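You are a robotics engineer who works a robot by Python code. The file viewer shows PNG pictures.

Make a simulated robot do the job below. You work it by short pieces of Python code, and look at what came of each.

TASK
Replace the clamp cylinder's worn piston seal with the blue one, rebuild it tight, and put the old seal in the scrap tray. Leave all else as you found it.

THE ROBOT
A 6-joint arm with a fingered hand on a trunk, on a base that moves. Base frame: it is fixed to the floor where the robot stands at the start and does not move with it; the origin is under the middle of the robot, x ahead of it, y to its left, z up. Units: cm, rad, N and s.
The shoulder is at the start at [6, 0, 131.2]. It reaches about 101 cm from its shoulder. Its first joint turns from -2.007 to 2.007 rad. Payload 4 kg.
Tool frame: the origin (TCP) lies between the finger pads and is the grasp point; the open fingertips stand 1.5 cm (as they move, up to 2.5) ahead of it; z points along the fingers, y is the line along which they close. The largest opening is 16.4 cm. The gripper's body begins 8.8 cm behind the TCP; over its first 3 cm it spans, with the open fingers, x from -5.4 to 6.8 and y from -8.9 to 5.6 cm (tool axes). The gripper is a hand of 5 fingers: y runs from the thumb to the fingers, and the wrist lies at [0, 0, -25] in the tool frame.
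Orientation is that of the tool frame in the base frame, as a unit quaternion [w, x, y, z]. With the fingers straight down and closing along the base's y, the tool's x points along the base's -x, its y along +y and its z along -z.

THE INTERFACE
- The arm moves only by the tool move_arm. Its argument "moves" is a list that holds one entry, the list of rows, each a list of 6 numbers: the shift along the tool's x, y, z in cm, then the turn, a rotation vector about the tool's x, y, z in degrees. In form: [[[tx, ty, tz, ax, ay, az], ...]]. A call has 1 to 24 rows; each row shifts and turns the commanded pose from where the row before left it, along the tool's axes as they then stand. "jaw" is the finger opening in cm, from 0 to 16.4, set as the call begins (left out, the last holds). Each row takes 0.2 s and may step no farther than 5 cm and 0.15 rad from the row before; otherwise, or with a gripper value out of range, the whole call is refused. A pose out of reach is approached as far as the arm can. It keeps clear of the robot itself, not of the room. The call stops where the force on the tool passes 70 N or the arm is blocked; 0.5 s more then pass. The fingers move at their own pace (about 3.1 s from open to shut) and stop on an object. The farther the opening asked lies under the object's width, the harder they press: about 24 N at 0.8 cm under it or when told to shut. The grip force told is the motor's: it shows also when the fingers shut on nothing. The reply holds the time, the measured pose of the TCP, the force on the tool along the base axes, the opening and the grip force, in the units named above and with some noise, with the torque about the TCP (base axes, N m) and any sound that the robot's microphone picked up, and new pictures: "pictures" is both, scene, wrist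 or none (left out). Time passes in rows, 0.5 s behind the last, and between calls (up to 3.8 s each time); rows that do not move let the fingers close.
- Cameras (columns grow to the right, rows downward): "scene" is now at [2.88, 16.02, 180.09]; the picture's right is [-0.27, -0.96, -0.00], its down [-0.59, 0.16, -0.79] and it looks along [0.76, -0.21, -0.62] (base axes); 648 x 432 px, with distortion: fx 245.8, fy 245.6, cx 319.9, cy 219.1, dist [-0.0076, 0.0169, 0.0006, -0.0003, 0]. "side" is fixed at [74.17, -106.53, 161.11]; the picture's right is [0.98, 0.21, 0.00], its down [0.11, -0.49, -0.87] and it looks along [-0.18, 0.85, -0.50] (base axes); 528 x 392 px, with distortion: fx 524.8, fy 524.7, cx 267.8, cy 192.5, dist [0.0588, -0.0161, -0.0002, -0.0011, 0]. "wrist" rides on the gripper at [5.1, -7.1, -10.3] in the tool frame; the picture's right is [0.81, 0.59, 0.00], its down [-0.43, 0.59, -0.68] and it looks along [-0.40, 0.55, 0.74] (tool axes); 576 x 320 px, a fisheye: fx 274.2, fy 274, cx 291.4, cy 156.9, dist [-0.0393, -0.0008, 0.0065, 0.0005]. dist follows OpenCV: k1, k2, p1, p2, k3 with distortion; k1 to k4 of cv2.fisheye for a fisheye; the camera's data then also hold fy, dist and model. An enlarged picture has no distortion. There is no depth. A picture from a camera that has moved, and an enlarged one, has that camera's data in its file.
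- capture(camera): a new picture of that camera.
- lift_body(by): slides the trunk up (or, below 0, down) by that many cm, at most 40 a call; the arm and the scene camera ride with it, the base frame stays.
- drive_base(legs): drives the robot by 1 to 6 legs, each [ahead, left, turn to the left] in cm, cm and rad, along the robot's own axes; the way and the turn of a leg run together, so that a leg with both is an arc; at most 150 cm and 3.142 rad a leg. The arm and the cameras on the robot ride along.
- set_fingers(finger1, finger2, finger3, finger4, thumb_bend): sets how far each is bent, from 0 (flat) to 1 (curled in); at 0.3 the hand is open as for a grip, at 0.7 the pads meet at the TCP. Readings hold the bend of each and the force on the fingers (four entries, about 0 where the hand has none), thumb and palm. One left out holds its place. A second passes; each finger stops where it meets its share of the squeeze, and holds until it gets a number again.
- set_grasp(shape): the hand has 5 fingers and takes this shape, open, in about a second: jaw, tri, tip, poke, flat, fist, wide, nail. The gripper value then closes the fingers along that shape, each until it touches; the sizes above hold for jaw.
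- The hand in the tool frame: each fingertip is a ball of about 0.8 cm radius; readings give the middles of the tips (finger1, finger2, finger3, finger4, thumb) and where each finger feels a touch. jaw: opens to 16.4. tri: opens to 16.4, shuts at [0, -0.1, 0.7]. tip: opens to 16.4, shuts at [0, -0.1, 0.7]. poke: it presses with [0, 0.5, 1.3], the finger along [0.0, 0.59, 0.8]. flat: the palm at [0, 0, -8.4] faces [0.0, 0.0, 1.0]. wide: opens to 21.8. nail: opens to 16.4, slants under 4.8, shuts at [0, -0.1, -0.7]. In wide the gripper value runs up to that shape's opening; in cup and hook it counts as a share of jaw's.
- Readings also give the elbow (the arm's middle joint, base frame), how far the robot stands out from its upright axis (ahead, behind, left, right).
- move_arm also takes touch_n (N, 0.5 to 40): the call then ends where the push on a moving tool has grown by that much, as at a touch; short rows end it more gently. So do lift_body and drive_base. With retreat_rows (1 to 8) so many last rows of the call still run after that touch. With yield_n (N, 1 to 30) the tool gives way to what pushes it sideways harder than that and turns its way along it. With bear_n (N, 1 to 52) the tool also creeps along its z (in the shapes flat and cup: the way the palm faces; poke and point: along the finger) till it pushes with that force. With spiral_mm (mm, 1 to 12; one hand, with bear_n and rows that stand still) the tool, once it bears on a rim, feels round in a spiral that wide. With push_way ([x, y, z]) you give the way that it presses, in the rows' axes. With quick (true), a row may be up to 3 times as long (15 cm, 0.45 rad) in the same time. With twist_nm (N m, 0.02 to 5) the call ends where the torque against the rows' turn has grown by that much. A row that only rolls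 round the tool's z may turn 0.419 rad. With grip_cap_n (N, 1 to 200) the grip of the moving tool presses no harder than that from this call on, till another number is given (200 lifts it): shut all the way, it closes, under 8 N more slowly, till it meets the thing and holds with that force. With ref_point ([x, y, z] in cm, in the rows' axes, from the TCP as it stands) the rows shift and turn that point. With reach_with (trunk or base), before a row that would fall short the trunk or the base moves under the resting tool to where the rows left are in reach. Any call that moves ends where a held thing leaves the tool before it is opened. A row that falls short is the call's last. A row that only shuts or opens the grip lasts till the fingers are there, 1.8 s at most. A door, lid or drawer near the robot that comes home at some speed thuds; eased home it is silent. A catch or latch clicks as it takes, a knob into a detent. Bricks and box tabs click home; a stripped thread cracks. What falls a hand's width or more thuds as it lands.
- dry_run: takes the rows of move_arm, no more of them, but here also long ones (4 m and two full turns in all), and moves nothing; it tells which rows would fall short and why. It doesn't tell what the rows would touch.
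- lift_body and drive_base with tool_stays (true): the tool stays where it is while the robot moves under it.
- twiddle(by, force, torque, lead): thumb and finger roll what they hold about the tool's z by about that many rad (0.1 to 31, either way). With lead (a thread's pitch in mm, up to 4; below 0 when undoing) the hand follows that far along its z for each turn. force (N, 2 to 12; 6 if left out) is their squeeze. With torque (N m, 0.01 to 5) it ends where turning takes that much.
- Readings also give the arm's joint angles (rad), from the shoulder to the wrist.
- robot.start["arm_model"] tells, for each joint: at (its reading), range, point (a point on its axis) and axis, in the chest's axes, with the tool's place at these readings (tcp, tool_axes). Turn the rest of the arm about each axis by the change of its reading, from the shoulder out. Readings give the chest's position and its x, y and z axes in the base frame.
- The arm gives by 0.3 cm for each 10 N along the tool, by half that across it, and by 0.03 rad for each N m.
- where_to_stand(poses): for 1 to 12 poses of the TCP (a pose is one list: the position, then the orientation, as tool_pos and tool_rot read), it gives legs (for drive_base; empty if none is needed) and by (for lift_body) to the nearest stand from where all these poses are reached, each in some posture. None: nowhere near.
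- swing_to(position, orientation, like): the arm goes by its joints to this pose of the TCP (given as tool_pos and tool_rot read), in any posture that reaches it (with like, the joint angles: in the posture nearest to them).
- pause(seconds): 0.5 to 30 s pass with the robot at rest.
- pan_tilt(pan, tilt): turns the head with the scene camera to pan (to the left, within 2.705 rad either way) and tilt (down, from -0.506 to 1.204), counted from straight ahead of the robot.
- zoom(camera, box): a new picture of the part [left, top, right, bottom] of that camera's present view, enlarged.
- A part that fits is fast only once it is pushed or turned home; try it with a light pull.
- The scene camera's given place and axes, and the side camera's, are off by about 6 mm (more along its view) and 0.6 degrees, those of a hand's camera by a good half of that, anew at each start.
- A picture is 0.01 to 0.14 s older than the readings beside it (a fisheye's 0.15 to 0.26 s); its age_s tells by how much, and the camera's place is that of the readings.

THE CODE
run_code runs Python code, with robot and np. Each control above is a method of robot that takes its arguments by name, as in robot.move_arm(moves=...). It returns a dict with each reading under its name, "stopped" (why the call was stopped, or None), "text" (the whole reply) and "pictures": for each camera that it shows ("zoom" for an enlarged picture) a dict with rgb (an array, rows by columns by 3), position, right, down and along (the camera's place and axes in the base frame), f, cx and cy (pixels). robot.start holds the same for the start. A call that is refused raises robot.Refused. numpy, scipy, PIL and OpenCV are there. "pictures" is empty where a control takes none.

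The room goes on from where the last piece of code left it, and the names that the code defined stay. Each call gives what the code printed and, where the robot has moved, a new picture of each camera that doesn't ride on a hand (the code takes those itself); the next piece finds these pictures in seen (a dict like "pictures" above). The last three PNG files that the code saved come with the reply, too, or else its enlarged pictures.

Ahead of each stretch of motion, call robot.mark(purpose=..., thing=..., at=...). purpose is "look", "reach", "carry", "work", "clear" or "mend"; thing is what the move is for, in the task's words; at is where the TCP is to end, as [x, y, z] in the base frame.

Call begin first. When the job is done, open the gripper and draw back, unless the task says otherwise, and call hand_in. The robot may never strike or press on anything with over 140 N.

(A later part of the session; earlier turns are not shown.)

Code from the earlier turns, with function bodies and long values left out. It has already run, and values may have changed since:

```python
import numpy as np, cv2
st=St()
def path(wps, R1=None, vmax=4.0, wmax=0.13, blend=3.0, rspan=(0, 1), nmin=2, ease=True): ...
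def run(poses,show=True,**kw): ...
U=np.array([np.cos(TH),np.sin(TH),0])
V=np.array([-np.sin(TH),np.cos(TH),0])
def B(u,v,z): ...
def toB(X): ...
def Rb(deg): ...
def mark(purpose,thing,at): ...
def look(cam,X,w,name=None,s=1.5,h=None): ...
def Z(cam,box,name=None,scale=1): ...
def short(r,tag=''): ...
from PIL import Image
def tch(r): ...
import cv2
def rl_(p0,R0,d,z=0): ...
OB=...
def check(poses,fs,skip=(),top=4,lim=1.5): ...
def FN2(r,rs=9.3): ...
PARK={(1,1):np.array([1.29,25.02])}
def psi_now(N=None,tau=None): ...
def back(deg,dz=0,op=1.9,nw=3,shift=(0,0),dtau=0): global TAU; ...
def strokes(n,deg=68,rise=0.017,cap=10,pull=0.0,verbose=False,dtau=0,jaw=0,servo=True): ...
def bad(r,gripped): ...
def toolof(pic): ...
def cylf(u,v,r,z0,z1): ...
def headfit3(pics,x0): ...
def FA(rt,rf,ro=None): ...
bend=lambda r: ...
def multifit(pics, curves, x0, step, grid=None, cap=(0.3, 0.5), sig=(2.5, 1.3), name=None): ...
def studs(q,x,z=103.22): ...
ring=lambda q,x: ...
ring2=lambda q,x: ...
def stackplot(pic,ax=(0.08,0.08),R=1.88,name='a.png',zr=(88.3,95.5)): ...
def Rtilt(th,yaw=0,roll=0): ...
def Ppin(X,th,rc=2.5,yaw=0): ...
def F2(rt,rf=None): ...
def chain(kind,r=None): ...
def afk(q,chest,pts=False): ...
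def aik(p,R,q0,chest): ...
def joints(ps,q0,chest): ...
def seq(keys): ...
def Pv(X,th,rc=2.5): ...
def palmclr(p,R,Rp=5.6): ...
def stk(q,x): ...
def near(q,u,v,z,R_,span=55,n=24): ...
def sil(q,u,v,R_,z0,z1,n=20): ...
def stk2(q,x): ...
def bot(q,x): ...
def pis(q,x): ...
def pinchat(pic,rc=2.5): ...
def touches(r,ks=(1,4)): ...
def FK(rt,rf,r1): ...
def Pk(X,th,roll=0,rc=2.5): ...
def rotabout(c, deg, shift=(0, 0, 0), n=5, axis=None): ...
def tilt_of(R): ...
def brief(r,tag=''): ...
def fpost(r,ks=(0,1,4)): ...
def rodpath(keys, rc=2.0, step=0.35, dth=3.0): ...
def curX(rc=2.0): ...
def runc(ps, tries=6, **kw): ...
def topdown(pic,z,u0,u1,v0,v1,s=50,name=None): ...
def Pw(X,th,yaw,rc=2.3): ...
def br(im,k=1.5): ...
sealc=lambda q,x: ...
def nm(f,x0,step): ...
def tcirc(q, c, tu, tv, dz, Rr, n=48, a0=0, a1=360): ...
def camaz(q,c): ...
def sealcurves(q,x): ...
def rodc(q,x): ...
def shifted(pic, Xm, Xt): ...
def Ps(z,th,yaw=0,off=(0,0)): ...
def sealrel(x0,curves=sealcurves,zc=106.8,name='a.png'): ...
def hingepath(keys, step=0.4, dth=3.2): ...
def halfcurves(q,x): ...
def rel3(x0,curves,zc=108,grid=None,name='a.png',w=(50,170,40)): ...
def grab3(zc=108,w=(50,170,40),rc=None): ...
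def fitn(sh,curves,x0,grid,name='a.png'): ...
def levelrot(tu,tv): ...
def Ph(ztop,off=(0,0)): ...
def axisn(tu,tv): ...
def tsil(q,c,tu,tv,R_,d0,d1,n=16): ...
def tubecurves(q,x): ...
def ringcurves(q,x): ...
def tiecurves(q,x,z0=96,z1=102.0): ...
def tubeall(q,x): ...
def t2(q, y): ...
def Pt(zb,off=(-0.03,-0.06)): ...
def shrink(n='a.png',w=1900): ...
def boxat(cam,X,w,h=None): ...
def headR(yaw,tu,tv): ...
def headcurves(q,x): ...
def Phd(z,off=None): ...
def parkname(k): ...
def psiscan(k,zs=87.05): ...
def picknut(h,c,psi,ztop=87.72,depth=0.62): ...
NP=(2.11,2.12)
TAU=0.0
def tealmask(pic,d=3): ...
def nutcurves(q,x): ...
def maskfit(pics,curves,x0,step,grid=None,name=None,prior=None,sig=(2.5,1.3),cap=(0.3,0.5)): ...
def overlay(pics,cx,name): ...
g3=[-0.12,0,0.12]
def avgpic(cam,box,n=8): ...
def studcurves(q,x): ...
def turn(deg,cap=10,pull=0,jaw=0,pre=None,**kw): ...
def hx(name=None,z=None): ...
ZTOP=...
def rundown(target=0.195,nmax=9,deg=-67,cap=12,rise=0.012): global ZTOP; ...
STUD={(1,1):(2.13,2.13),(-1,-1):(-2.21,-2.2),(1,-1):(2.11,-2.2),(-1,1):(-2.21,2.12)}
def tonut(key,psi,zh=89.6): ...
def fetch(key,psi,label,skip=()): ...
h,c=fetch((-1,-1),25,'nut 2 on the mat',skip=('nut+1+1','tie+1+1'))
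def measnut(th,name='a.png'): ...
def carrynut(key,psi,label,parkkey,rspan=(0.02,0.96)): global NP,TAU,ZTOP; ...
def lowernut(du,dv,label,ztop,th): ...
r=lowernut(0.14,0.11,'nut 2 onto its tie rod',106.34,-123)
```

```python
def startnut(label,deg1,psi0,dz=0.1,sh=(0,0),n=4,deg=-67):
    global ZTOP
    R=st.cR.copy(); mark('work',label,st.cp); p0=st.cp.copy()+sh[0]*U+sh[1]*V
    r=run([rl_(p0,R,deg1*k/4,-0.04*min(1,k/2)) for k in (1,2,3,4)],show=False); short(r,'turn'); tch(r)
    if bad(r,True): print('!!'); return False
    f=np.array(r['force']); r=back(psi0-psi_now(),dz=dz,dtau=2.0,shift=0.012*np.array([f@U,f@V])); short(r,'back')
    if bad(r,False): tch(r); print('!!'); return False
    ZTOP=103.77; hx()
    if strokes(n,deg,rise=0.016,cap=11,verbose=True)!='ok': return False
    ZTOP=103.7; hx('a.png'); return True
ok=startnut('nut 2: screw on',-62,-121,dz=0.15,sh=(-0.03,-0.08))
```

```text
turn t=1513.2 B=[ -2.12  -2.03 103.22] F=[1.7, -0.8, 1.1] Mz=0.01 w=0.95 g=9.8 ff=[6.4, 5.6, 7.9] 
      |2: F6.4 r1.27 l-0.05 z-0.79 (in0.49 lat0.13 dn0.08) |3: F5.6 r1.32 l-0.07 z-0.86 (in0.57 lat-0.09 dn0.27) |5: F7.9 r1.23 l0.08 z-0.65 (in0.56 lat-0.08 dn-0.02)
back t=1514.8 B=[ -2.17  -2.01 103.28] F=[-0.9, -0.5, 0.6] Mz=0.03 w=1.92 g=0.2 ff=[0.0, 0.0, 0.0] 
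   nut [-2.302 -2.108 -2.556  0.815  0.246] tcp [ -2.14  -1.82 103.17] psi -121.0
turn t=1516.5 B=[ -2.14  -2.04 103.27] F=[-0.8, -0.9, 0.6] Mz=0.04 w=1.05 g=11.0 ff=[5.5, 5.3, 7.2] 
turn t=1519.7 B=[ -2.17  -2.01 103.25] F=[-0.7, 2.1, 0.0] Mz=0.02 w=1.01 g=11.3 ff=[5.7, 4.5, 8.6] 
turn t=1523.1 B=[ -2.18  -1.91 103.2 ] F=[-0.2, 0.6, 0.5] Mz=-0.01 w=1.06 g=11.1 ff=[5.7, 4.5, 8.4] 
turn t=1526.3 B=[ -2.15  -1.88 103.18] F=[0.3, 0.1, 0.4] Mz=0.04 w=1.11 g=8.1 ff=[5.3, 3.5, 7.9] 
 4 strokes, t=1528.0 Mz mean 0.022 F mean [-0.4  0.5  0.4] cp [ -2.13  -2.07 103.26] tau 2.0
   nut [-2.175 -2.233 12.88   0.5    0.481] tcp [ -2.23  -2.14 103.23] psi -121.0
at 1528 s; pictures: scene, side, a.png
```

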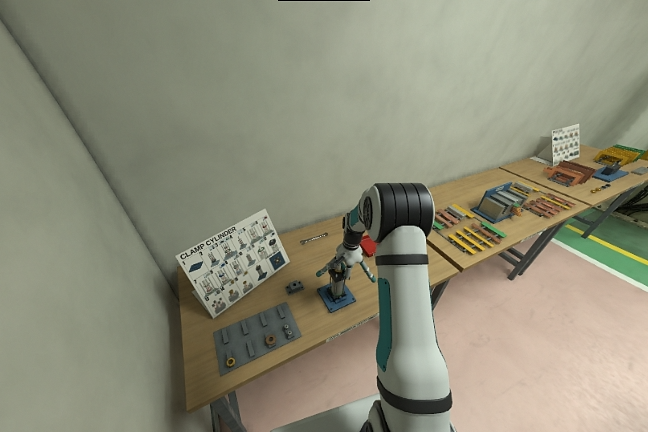

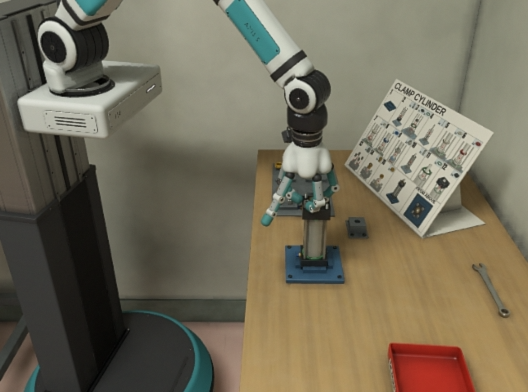

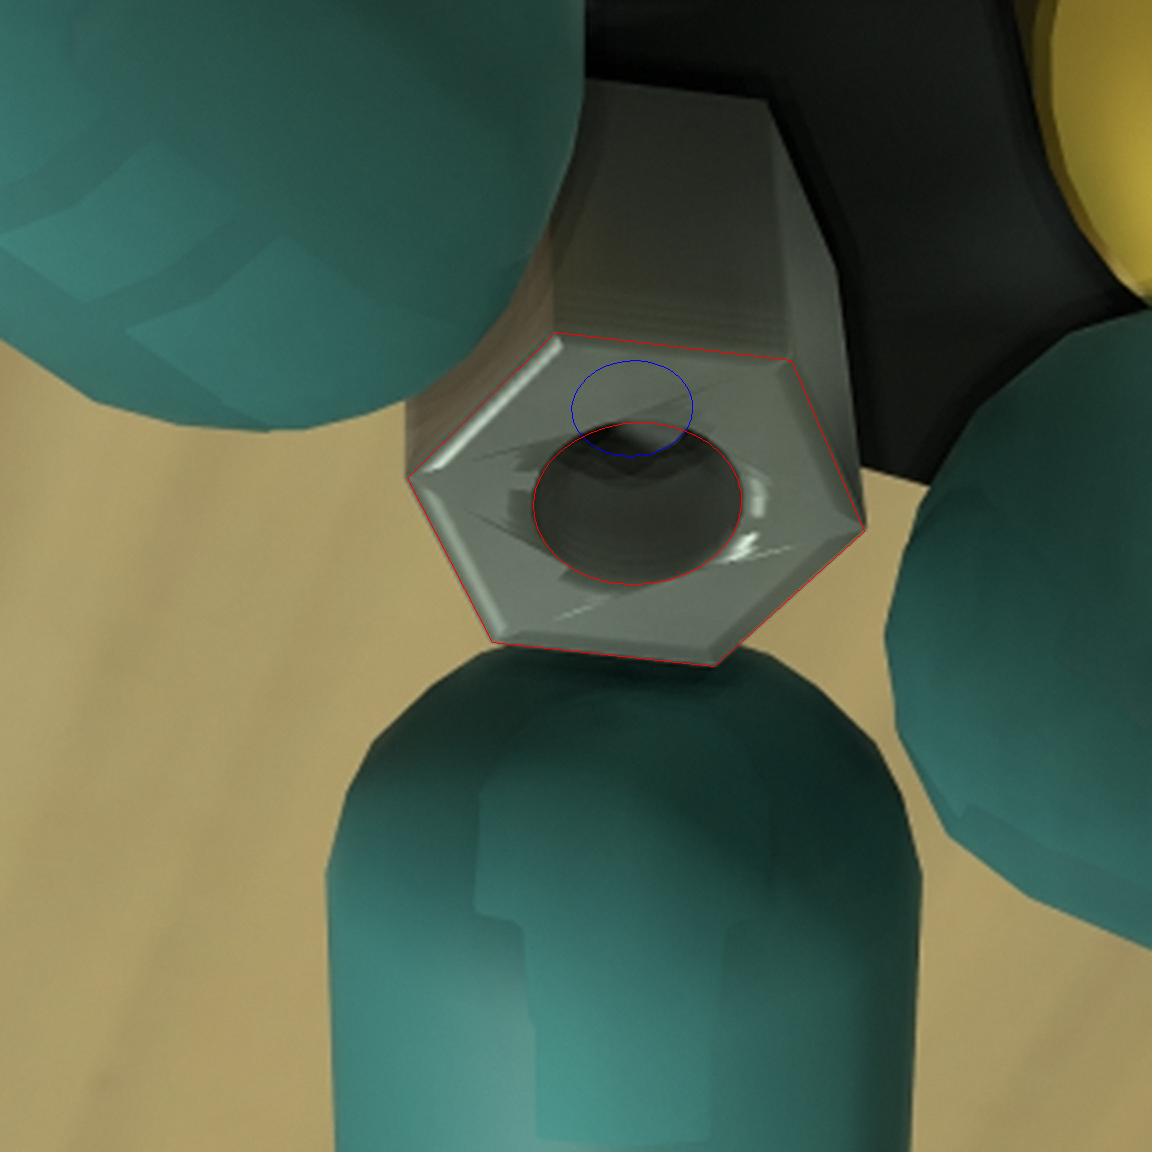

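```python
def bulk(n1=8,n2=7,deg=-67,rise=0.0155):
    global ZTOP
    if strokes(n1,deg,rise=rise,cap=12)!='ok': return False
    ZTOP=103.58; hx()
    if strokes(n2,deg,rise=rise,cap=12)!='ok': return False
    ZTOP=103.47; hx(); return True
if bulk() and st.h[3]<0.4: rundown(0.2,8)
```

```text
8 strokes, t=1554.0 Mz mean 0.020 F mean [ 1.1 -0.  -0.2] cp [ -2.02  -2.1  103.13] tau 2.0
   nut [ -2.256  -2.149 -15.593   0.365   0.515] tcp [ -2.13  -2.1  102.99] psi -121.0
 7 strokes, t=1577.0 Mz mean 0.016 F mean [ 0.2 -0.6  0.2] cp [ -2.01  -2.15 103.02] tau 2.0
   nut [-2.068 -2.167 10.051  0.26   0.485] tcp [ -2.09  -2.06 102.9 ] psi -121.0
 1 strokes, t=1580.2 Mz mean 0.030 F mean [-1.8  0.7  1.4] cp [ -2.03  -2.13 103.01] tau 2.0
   nut [-2.087 -2.046 21.136  0.26   0.49 ] tcp [ -2.13  -2.02 102.84] psi -121.0
 1 strokes, t=1583.4 Mz mean 0.050 F mean [0.  0.  0.8] cp [ -2.03  -2.13 103.  ] tau 2.0
   nut [ -2.053  -2.082 -11.921   0.235   0.506] tcp [ -2.16  -2.06 102.88] psi -121.0
 1 strokes, t=1586.7 Mz mean 0.110 F mean [-1.4 -0.8  0.2] cp [ -2.05  -2.14 102.99] tau 2.0
   nut [-2.129 -1.967  8.644  0.235  0.485] tcp [ -2.11  -1.97 102.84] psi -121.0
 1 strokes, t=1590.0 Mz mean 0.100 F mean [ 0.9  1.5 -0.3] cp [ -2.03  -2.12 102.98] tau 2.0
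   nut [-2.168 -1.976 -5.411  0.215  0.509] tcp [ -2.12  -1.98 102.79] psi -121.0
 1 strokes, t=1593.2 Mz mean 0.060 F mean [1.  0.3 0.7] cp [ -2.02  -2.12 102.96] tau 2.0
   nut [ -2.118  -2.086 -21.032   0.235   0.509] tcp [ -2.09  -1.97 102.83] psi -121.0
 1 strokes, t=1596.4 Mz mean 0.030 F mean [-0.8 -1.1  1.5] cp [ -2.03  -2.13 102.95] tau 2.0
   nut [ -2.219  -2.033 -21.397   0.22    0.467] tcp [ -2.2   -2.08 102.75] psi -121.0
 1 strokes, t=1599.6 Mz mean 0.060 F mean [-1.3  0.2  2.6] cp [ -2.05  -2.13 102.94] tau 2.0
   nut [-2.081 -2.197 26.566  0.23   0.49 ] tcp [ -2.11  -2.09 102.8 ] psi -121.0
 1 strokes, t=1602.7 Mz mean 0.070 F mean [-0.7 -2.   1.5] cp [ -2.06  -2.15 102.93] tau 2.0
   nut [-2.035 -2.024 15.444  0.22   0.5  ] tcp [ -2.04  -1.99 102.87] psi -121.0
at 1603 s; pictures: scene, side, a.png
```

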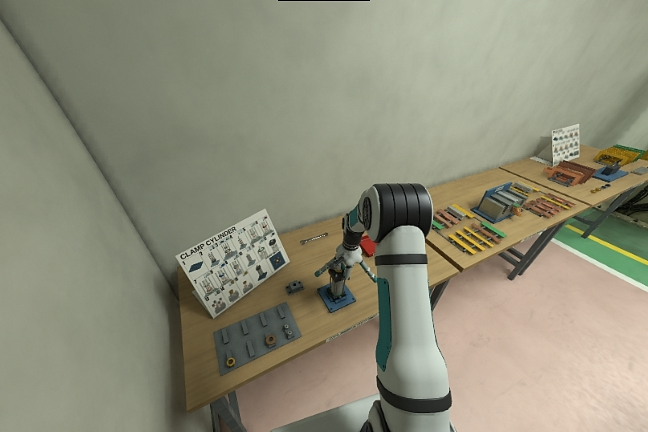

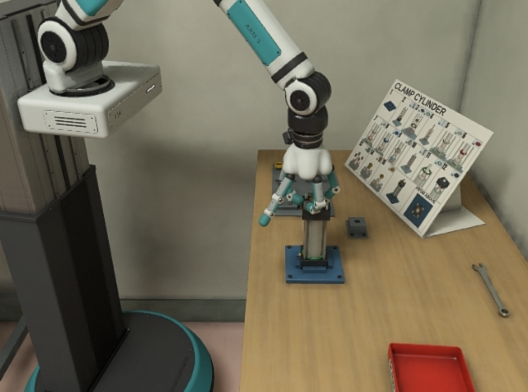

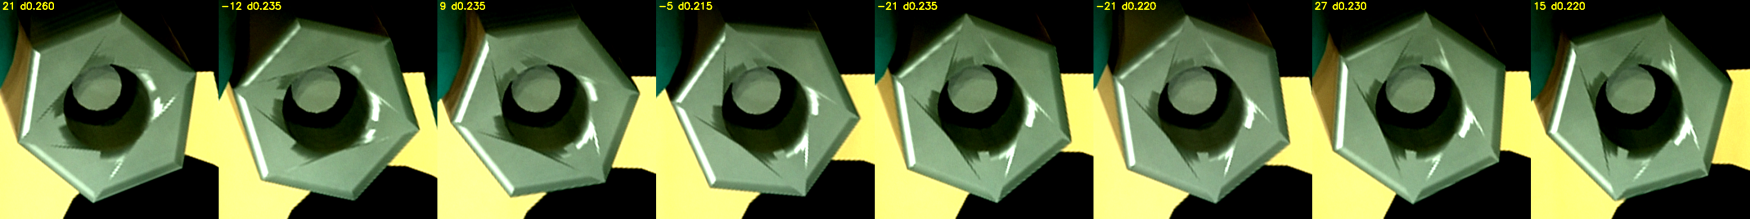

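```python
OB['nut-1-1']=cylf(-2.19,-2.16,0.75,102,103.45)
psiscan((1,-1)); 
tmp=OB.pop('park3'); psiscan((-1,1)); OB['park3']=tmp
tmp=OB.pop('park4'); psiscan((1,-1)); OB['park4']=tmp
psiscan((-1,1))
c2=look('side',B(-6.2,25.2,87.3),50,None,1.5); c3=look('scene',B(-6.2,25.2,87.3),30,None,1.5)
X={}
for k in ((1,-1),(-1,1)):
    N=PARK[k]; X[k],s=maskfit([c2,c3],lambda q,x:nutcurves(q,[x[0],x[1],87.68,x[2],0,0]),[N[0],N[1],0],[0.06,0.06,4],[np.arange(-0.3,0.31,0.15)]*2+[np.arange(-30,30,10)]); print(k,X[k],s)
overlay([c2,c3],[(nutcurves,[x[0],x[1],87.68,x[2],0,0]) for x in X.values()],'a.png')
```

```text
-200:-0.7 -190:0.1 -180:0.6 -170:0.9 -160:-0.2 -150:-0.7 -140:-0.7 -130:0.5 -120:-0.1 -110:-0.3 -100:-0.6 -90:-0.7 -80:-0.6 -70:-0.6 -60:-0.3 -50:0.1 -40:0.5 -30:0.8 -20:0.9 -10:1.1 0:0.9 10:-0.6 20:-0.7 30:-0.1 40:-0.5 50:-0.6 60:-0.6
-200:-0.7 -190:-0.2 -180:1.1 -170:1.4 -160:0.2 -150:0.7 -140:-0.6 -130:-0.7 -120:-0.8 -110:-0.7 -100:-0.2 -90:0.8 -80:2.2 -70:1.7 -60:1.3 -50:1.1 -40:1.1 -30:1.3 -20:1.6 -10:2.2 0:1.2 10:-0.4 20:-0.7 30:0.5 40:1.2 50:0.9 60:0.1
-200:-0.7 -190:0.1 -180:1.1 -170:0.9 -160:-0.2 -150:-0.7 -140:-0.7 -130:0.7 -120:-0.1 -110:0.1 -100:-0.5 -90:-0.7 -80:-0.6 -70:0.8 -60:1.2 -50:1.2 -40:1.3 -30:1.0 -20:0.9 -10:1.1 0:0.9 10:-0.6 20:-0.7 30:0.8 40:1.0 50:0.6 60:-0.6
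-200:-0.7 -190:-0.2 -180:1.0 -170:0.7 -160:0.2 -150:-0.1 -140:-0.6 -130:-0.7 -120:-0.8 -110:-0.7 -100:-0.5 -90:-0.1 -80:-0.0 -70:-0.4 -60:-0.6 -50:-0.6 -40:-0.6 -30:-0.5 -20:-0.2 -10:0.2 0:0.6 10:-0.4 20:-0.7 30:0.5 40:0.9 50:0.5 60:0.1
(1, -1) [ -4.946  25.204 -12.801] 0.332
(-1, 1) [ -7.786  24.974 -30.825] 0.315
at 1603 s; pictures: a.png
```

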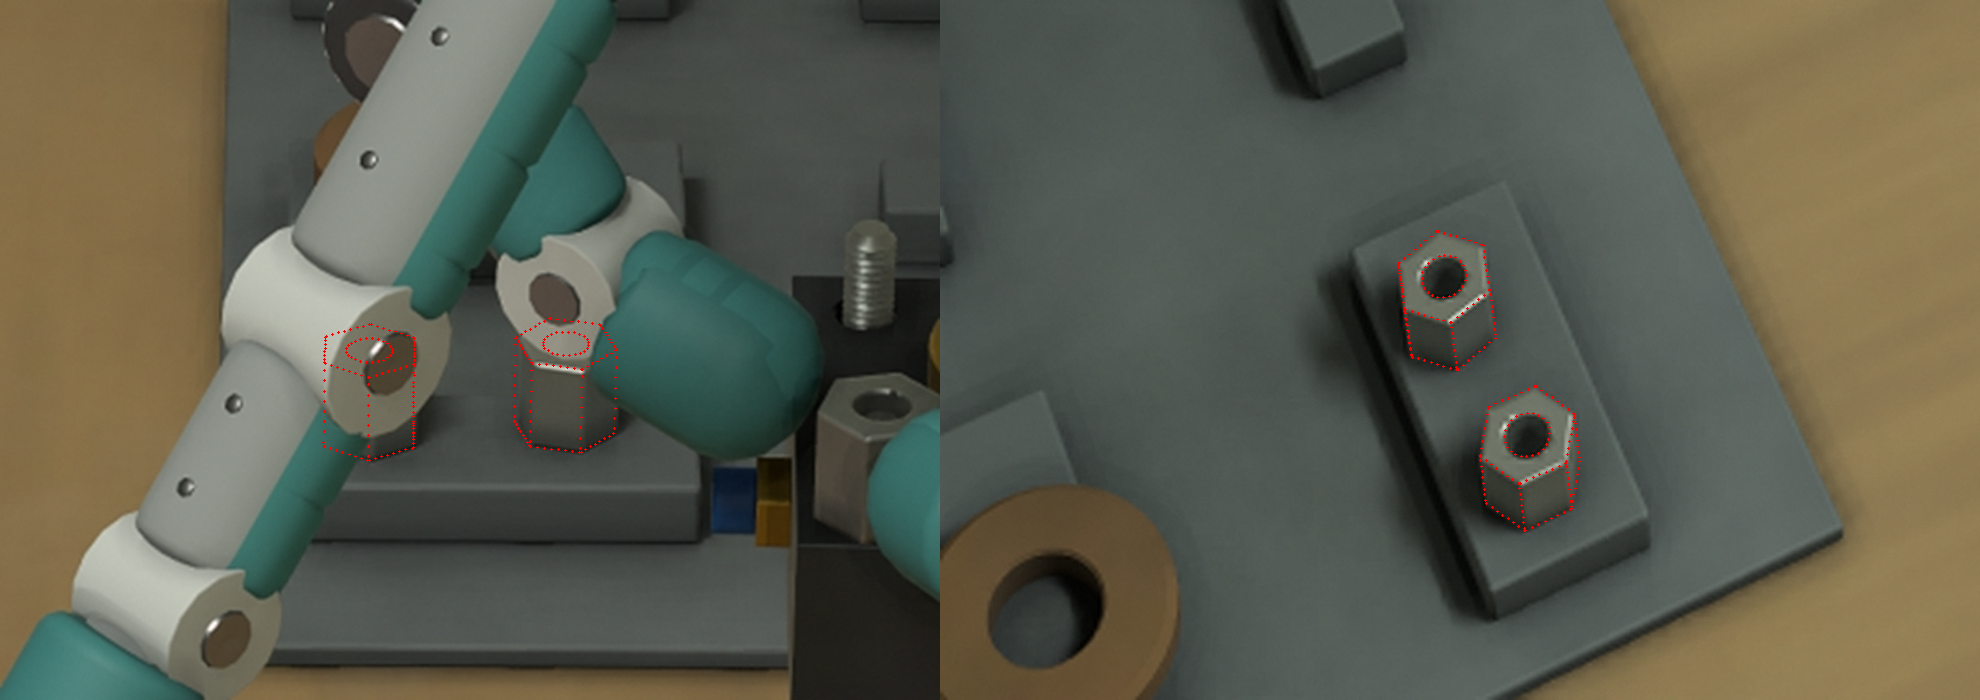

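```python
PARK[(1,-1)]=np.array([-4.88,25.28]); PARK[(-1,1)]=np.array([-7.75,25.03])
def tonut(key,psi,zh=89.6):
    N=PARK[key]; p0=st.cp.copy(); b0=toB(p0); R0=st.cR.copy()
    pre=[(p0+[0,0,z],R0) for z in (0.5,1.4,2.8)]; st.cp=pre[-1][0]
    ps=path([B(b0[0],b0[1],110.5),B(N[0],N[1]-8,107),B(N[0],N[1],zh+4),B(N[0],N[1],zh)],Rb(psi),vmax=3.8,blend=[2.5,5,3],rspan=(0.05,0.92),wmax=0.147); st.cp=p0
    return pre+ps
h,c=fetch((1,-1),-13,'nut 3 on the mat',skip=('nut-1-1','tie-1-1'))
```

```text
clear: [('rod', 0.53, 'f2', 0), ('park3', 2.09, 'f3', 18), ('park4', 2.61, 'f2', 18), ('tie+1-1', 2.73, 'f2', 0)]
hover t=1607.4 B=[-4.82 25.72 89.53] F=[0.2, 0.6, 0.8] Mz=0.01 w=2.17 g=0.1 ff=[0.0, 0.0, 0.0] 
[ -4.831  25.231 -14.303   0.815   0.333] [-4.754 25.503 89.469] [-4.88 25.28 89.6 ]
at 1607 s; pictures: scene, side, a.png
```

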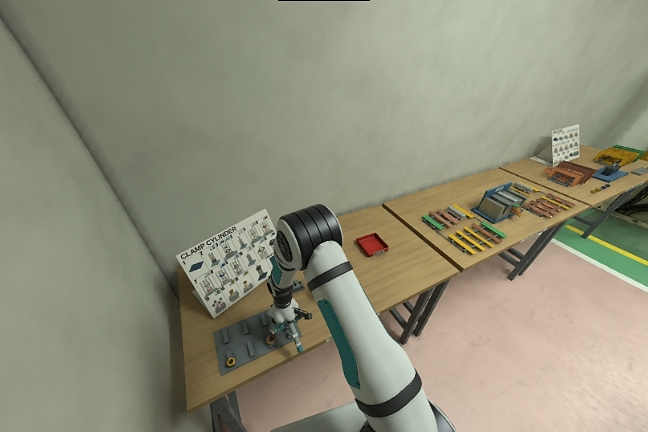

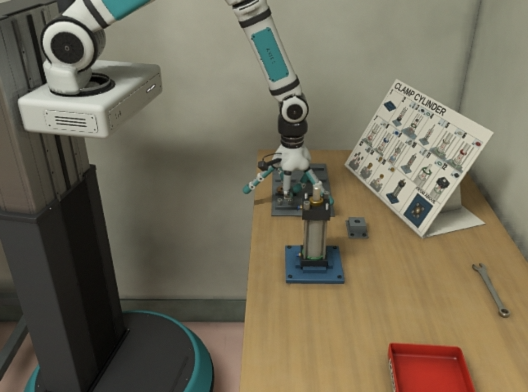

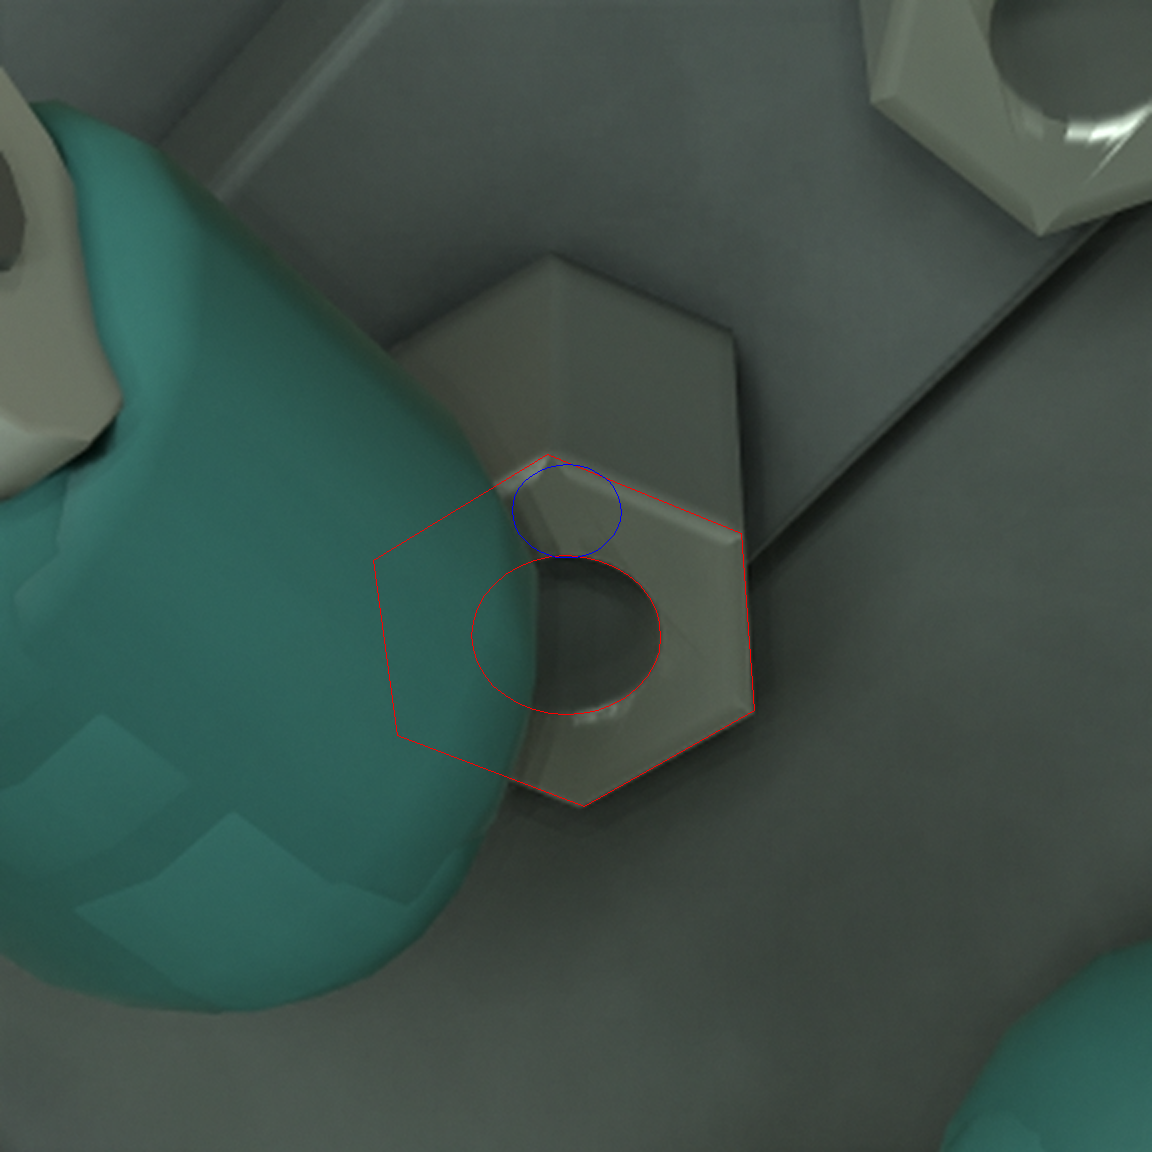

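```python
r=picknut(h,c,-14.3,ztop=87.69,depth=0.58)
if 0.9<r['grip_width']<1.25 and min(r['finger forces'][i] for i in (1,2,4))>3:
    r=carrynut((1,-1),-35,'nut 3 to its tie rod',(1,-1),rspan=(0.1,0.9))
    if r: xn,S=measnut(-35)
```

```text
down t=1608.4 B=[-4.88 25.22 87.18] F=[0.4, 1.4, -0.3] Mz=0.01 w=2.17 g=0.0 ff=[0.0, 0.0, 0.1] 
grip t=1609.9 B=[-4.89 25.2  87.19] F=[0.6, -1.5, 0.6] Mz=-0.01 w=1.04 g=10.1 ff=[4.3, 4.7, 7.3] 
     |2: F4.3 tip[-5.42 26.36 87.95] c[-5.13 25.97 87.67] |3: F4.7 tip[-3.92 25.98 88.  ] c[-4.35 25.73 87.63] |5: F7.3 tip[-5.22 24.09 87.98] c[-5.08 24.56 87.78]
  clear: [('rod', 0.51, 'f2', 14), ('park4', 1.67, 'f2', 0), ('nut+1+1', 2.53, 'f2', 14), ('tie+1-1', 2.61, 'f3', 14), ('old', 2.73, 'f2', 0), ('tie+1+1', 2.83, 'f2', 14)]
16
hover t=1613.6 B=[  2.07  -2.3  105.74] F=[0.2, 0.1, 0.3] Mz=0.0 w=0.98 g=10.3 ff=[4.4, 5.0, 7.5] 
     |2: F4.4 tip[  1.99  -1.03 106.5 ] c[  2.05  -1.52 105.99] |3: F5.0 tip[  3.25  -1.92 106.55] c[  2.76  -2.06 105.97] |5: F7.5 tip[  1.37  -3.22 106.53] c[  1.67  -2.94 105.94]
tcp [  2.1   -2.31 105.7 ] cmd [  2.11  -2.2  105.8 ] nut [  2.034  -2.393 106.076 -37.734  -0.282  -3.649] 0.231
stud wrist (array([ 2.186, -2.281]), np.float64(0.358))
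stud side (array([ 2.105, -2.179]), np.float64(0.435))
stud scene (array([ 2.244, -2.309]), np.float64(0.309))
at 1614 s; pictures: scene, side, a.png, b.png
```

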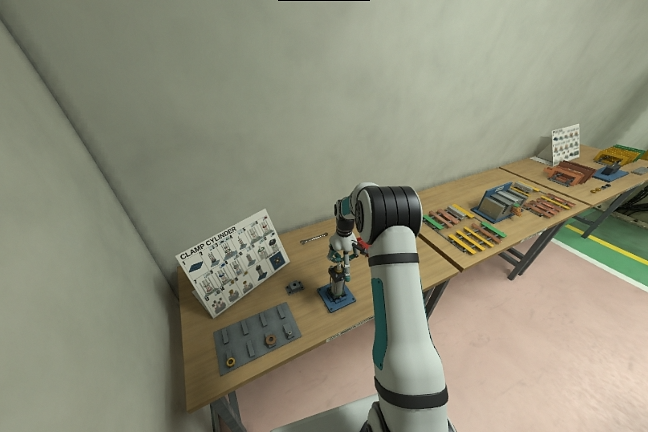

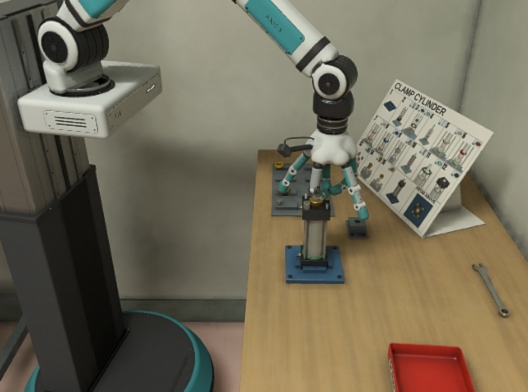

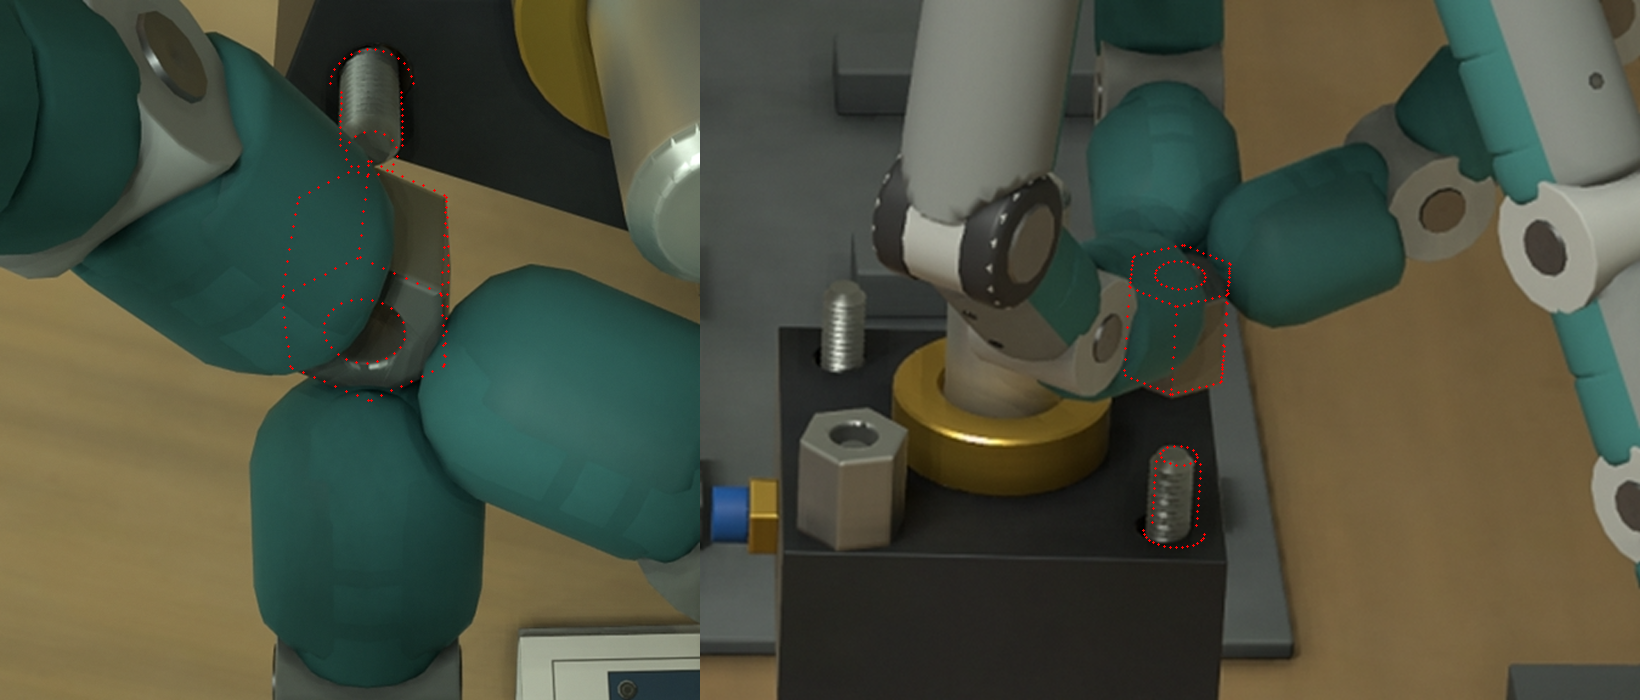

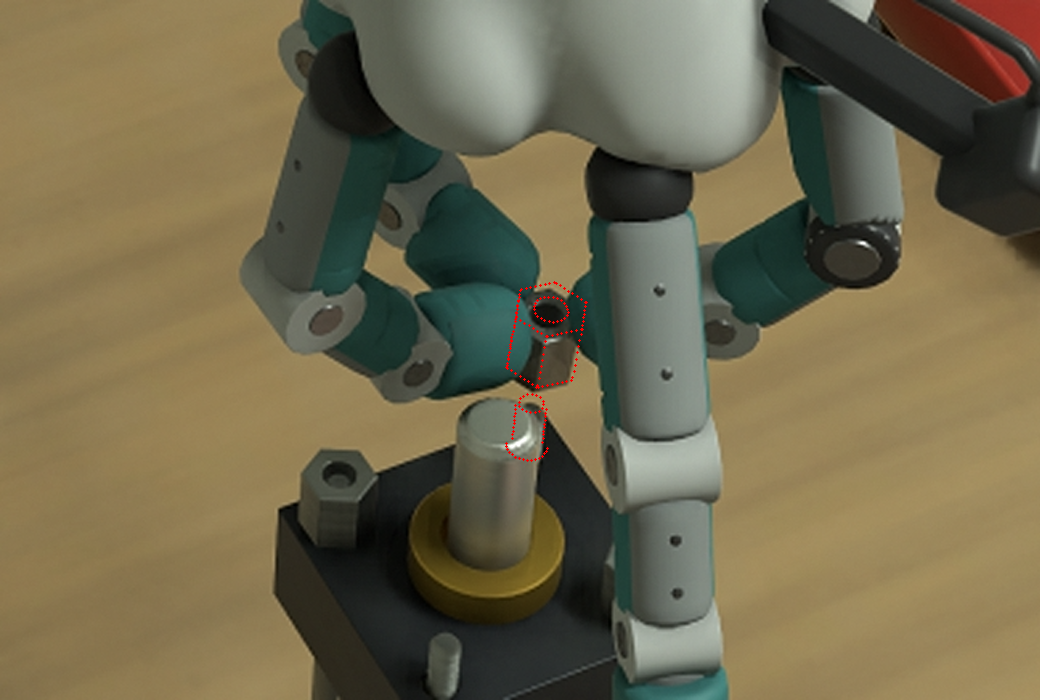

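```python
r=lowernut(0.06,0.05,'nut 3 onto its tie rod',106.2,-37)
```

```text
down t=1615.8 B=[  2.16  -2.13 103.65] F=[0.0, 0.1, 0.1] Mz=0.01 w=0.98 g=10.6 ff=[5.3, 5.1, 7.9] stopped in row 9: the force on the tool changed by as much as was asked; the commanded pose now lies on the row's line, as far along as the tool got
     |2: F5.3 tip[  2.21  -0.89 104.42] c[  2.18  -1.4  103.86] |3: F5.1 tip[  3.33  -1.75 104.46] c[  2.78  -1.85 103.74] |5: F7.9 tip[  1.45  -3.05 104.44] c[  1.77  -2.65 103.81]
tcp [  2.1    -2.165 103.515] nut [  2.106  -2.205 103.717 -38.258   0.534   2.125] 0.242
at 1616 s; pictures: scene, side, a.png
```

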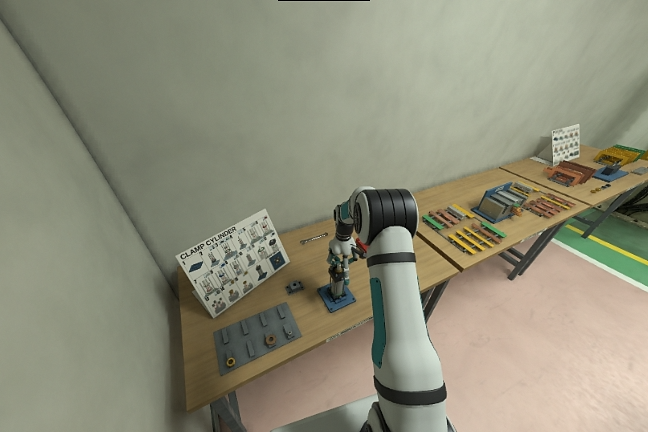

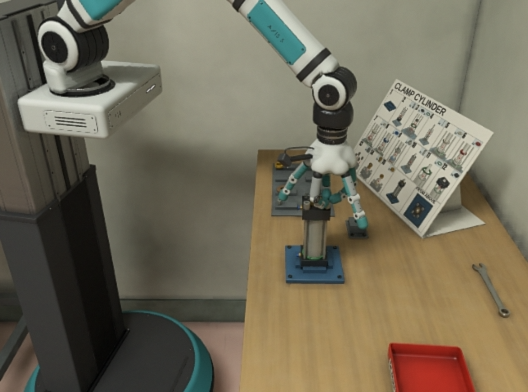

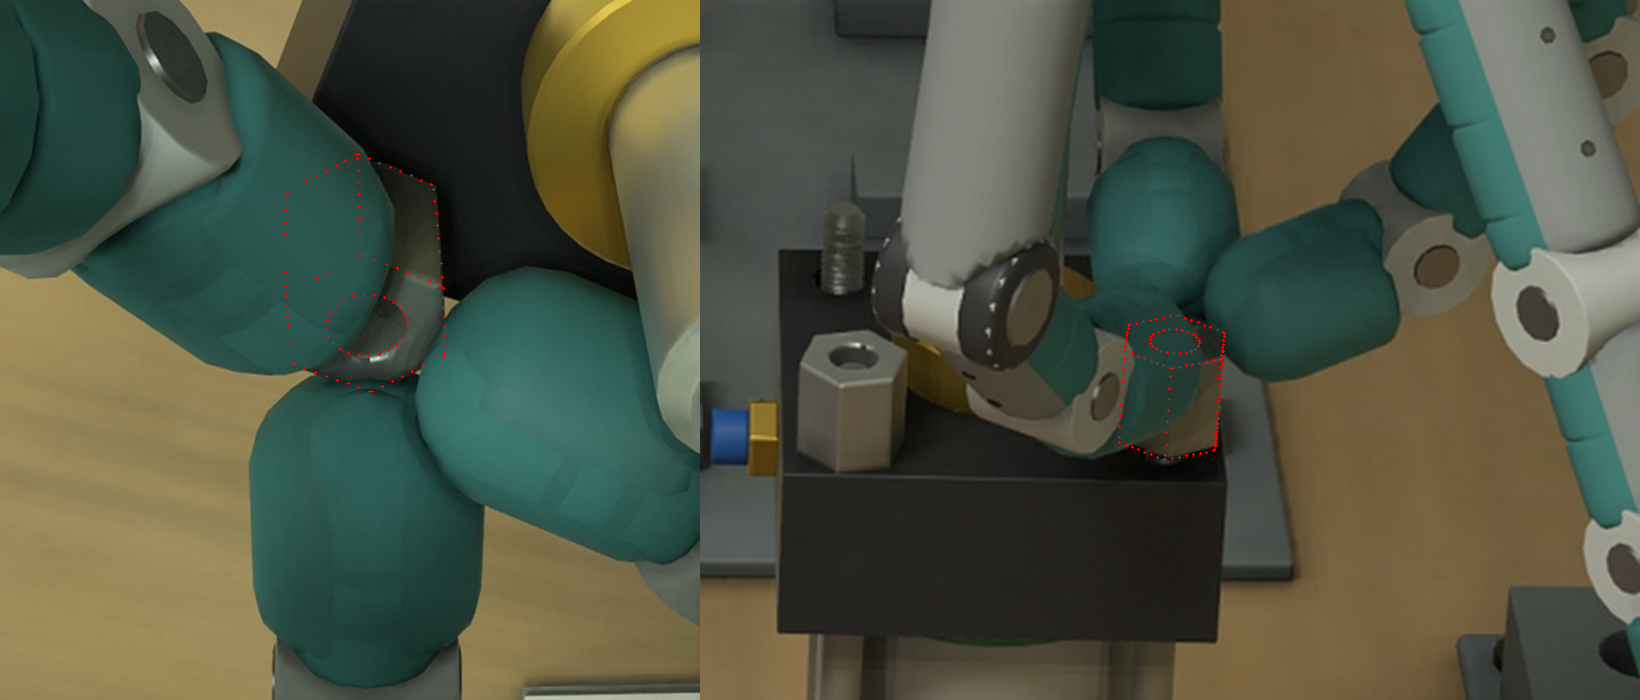

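```python
ok=startnut('nut 3: screw on',-61,-31,dz=-0.17,sh=(-0.02,-0.04))
```

```text
turn t=1616.9 B=[  2.16  -2.15 103.64] F=[1.9, -2.1, 0.1] Mz=0.02 w=0.97 g=9.9 ff=[5.4, 5.5, 6.9] 
      |2: F5.4 r1.24 l0.07 z-0.77 (in0.48 lat-0.07 dn0.65) |3: F5.5 r1.24 l0.02 z-0.81 (in0.60 lat0.04 dn0.70) |5: F6.9 r1.16 l0.04 z-0.79 (in0.44 lat0.17 dn0.68)
back t=1618.6 B=[  2.22  -2.15 103.41] F=[-0.2, 0.9, 0.7] Mz=-0.01 w=1.9 g=0.0 ff=[0.0, 0.1, 0.1] 
   nut [ 2.269 -2.229 25.576  0.545  0.464] tcp [  2.19  -2.23 103.44] psi -31.0
turn t=1620.3 B=[  2.21  -2.13 103.45] F=[-0.4, 0.4, 0.7] Mz=0.0 w=0.92 g=11.5 ff=[6.6, 5.0, 8.5] 
turn t=1623.5 B=[  2.21  -2.13 103.4 ] F=[0.5, -0.1, 0.8] Mz=0.0 w=0.9 g=10.4 ff=[6.1, 5.2, 9.1] 
turn t=1626.7 B=[  2.24  -2.14 103.41] F=[-0.6, 0.1, 2.1] Mz=0.05 w=1.0 g=11.2 ff=[6.4, 5.3, 8.5] 
turn t=1629.9 B=[  2.11  -2.16 103.3 ] F=[1.4, 1.0, 3.3] Mz=0.0 w=1.11 g=6.2 ff=[3.5, 2.3, 4.0] 
 4 strokes, t=1631.6 Mz mean 0.013 F mean [0.2 0.4 1.7] cp [  2.17  -2.18 103.38] tau 2.0
   nut [  2.213  -2.095 -20.811   0.485   0.54 ] tcp [  2.12  -2.14 103.37] psi -31.0
at 1632 s; pictures: scene, side, a.png
```

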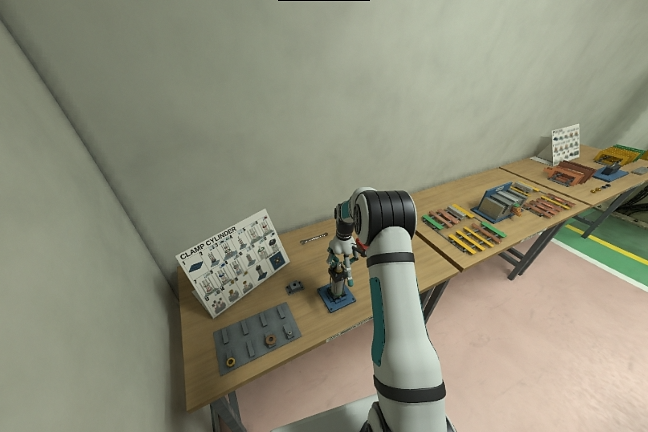

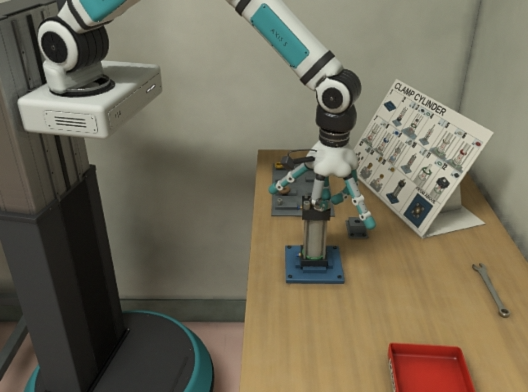

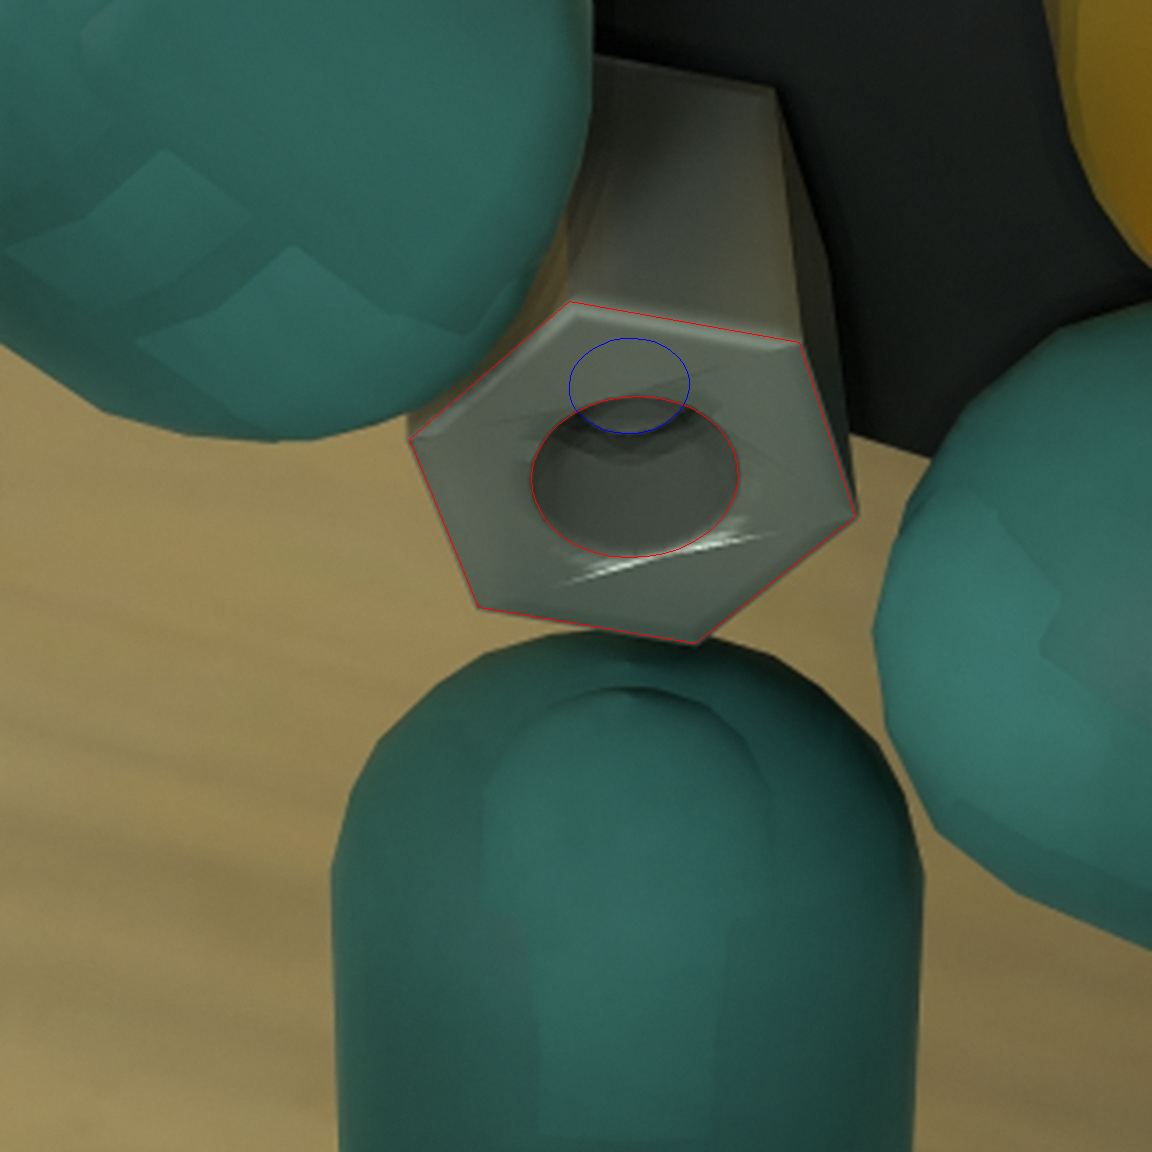

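```python
def rundown(target=0.195,nmax=9,deg=-67,cap=12,rise=0.011,stiff=28):
    global ZTOP
    TV=[]
    for i in range(nmax):
        a0=st.h[2]
        if strokes(1,deg,rise=rise,cap=cap)!='ok': break
        ZTOP=103.22+st.h[3]-0.015; h=hx(); TV.append(st.tv); d=(a0-h[2]-8)%60+8; print('   turned %.0f'%d)
        if h[3]<=target or (d<stiff and h[3]<0.27): break
    if TV: Image.fromarray(cv2.resize(np.hstack(TV),None,fx=0.45,fy=0.45,interpolation=cv2.INTER_AREA)).save('a.png')
if bulk(8,7,rise=0.018) and st.h[3]<0.4: rundown(0.195,8)
```

```text
8 strokes, t=1657.5 Mz mean 0.014 F mean [0.  0.  0.7] cp [  2.17  -2.18 103.23] tau 2.0
   nut [ 2.1   -2.132 10.295  0.35   0.492] tcp [  2.11  -2.12 103.11] psi -31.0
 7 strokes, t=1680.2 Mz mean 0.020 F mean [0.2 0.4 0.4] cp [  2.19  -2.15 103.11] tau 2.0
   nut [  2.179  -2.17  -27.912   0.24    0.537] tcp [  2.21  -2.17 102.98] psi -31.0
 1 strokes, t=1683.4 Mz mean 0.000 F mean [-0.9 -2.3  3.3] cp [  2.18  -2.18 103.09] tau 2.0
   nut [  2.09   -2.303 -16.05    0.24    0.542] tcp [  2.12  -2.27 102.88] psi -31.0
   turned 48
 1 strokes, t=1687.0 Mz mean -0.010 F mean [-0.8 -1.1 -1. ] cp [  2.16  -2.19 103.08] tau 2.0
   nut [  2.24   -2.134 -11.948   0.215   0.53 ] tcp [  2.21  -2.15 103.02] psi -31.0
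   turned 56
 1 strokes, t=1690.3 Mz mean 0.020 F mean [-1.  -1.4  1.2] cp [  2.15  -2.2  103.07] tau 2.0
   nut [  2.093  -2.218 -12.423   0.195   0.539] tcp [  2.15  -2.16 102.88] psi -31.0
   turned 60
at 1690 s; pictures: scene, side, a.png
```

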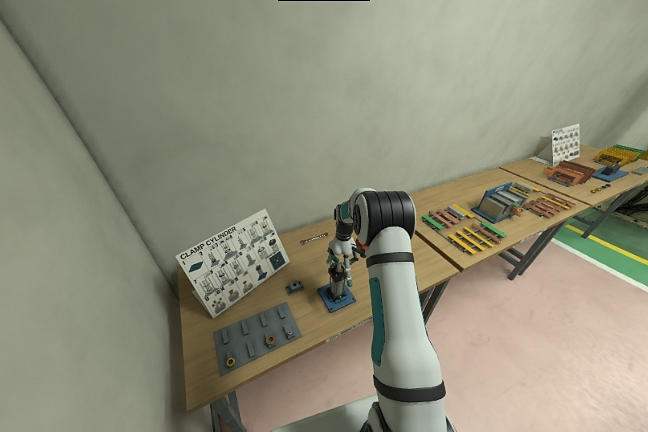

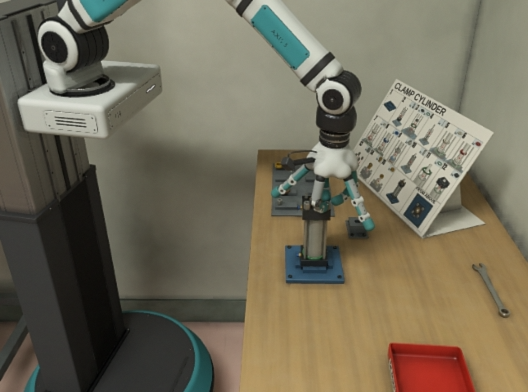

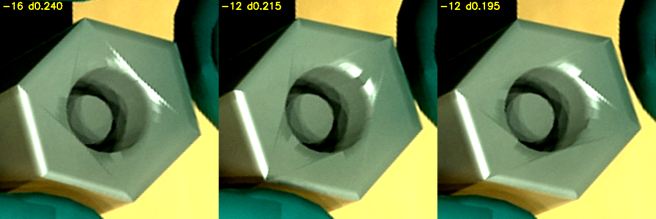

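```python
OB['nut+1-1']=cylf(2.14,-2.18,0.75,102,103.42)
h,c=fetch((-1,1),-31,'nut 4 on the mat',skip=('nut+1-1','tie+1-1'))
```

```text
clear: [('rod', 0.45, 'f2', 0), ('park4', 2.12, 'f3', 15), ('nut+1+1', 2.63, 'f2', 0), ('tie+1+1', 2.91, 'f2', 0)]
hover t=1694.3 B=[-7.67 25.33 89.73] F=[-0.7, 1.0, 0.0] Mz=-0.03 w=2.12 g=0.1 ff=[0.0, 0.0, 0.0] 
[-7.834 25.059 29.282  0.815  0.286] [-7.648 25.256 89.707] [-7.75 25.03 89.6 ]
at 1694 s; pictures: scene, side, a.png
```

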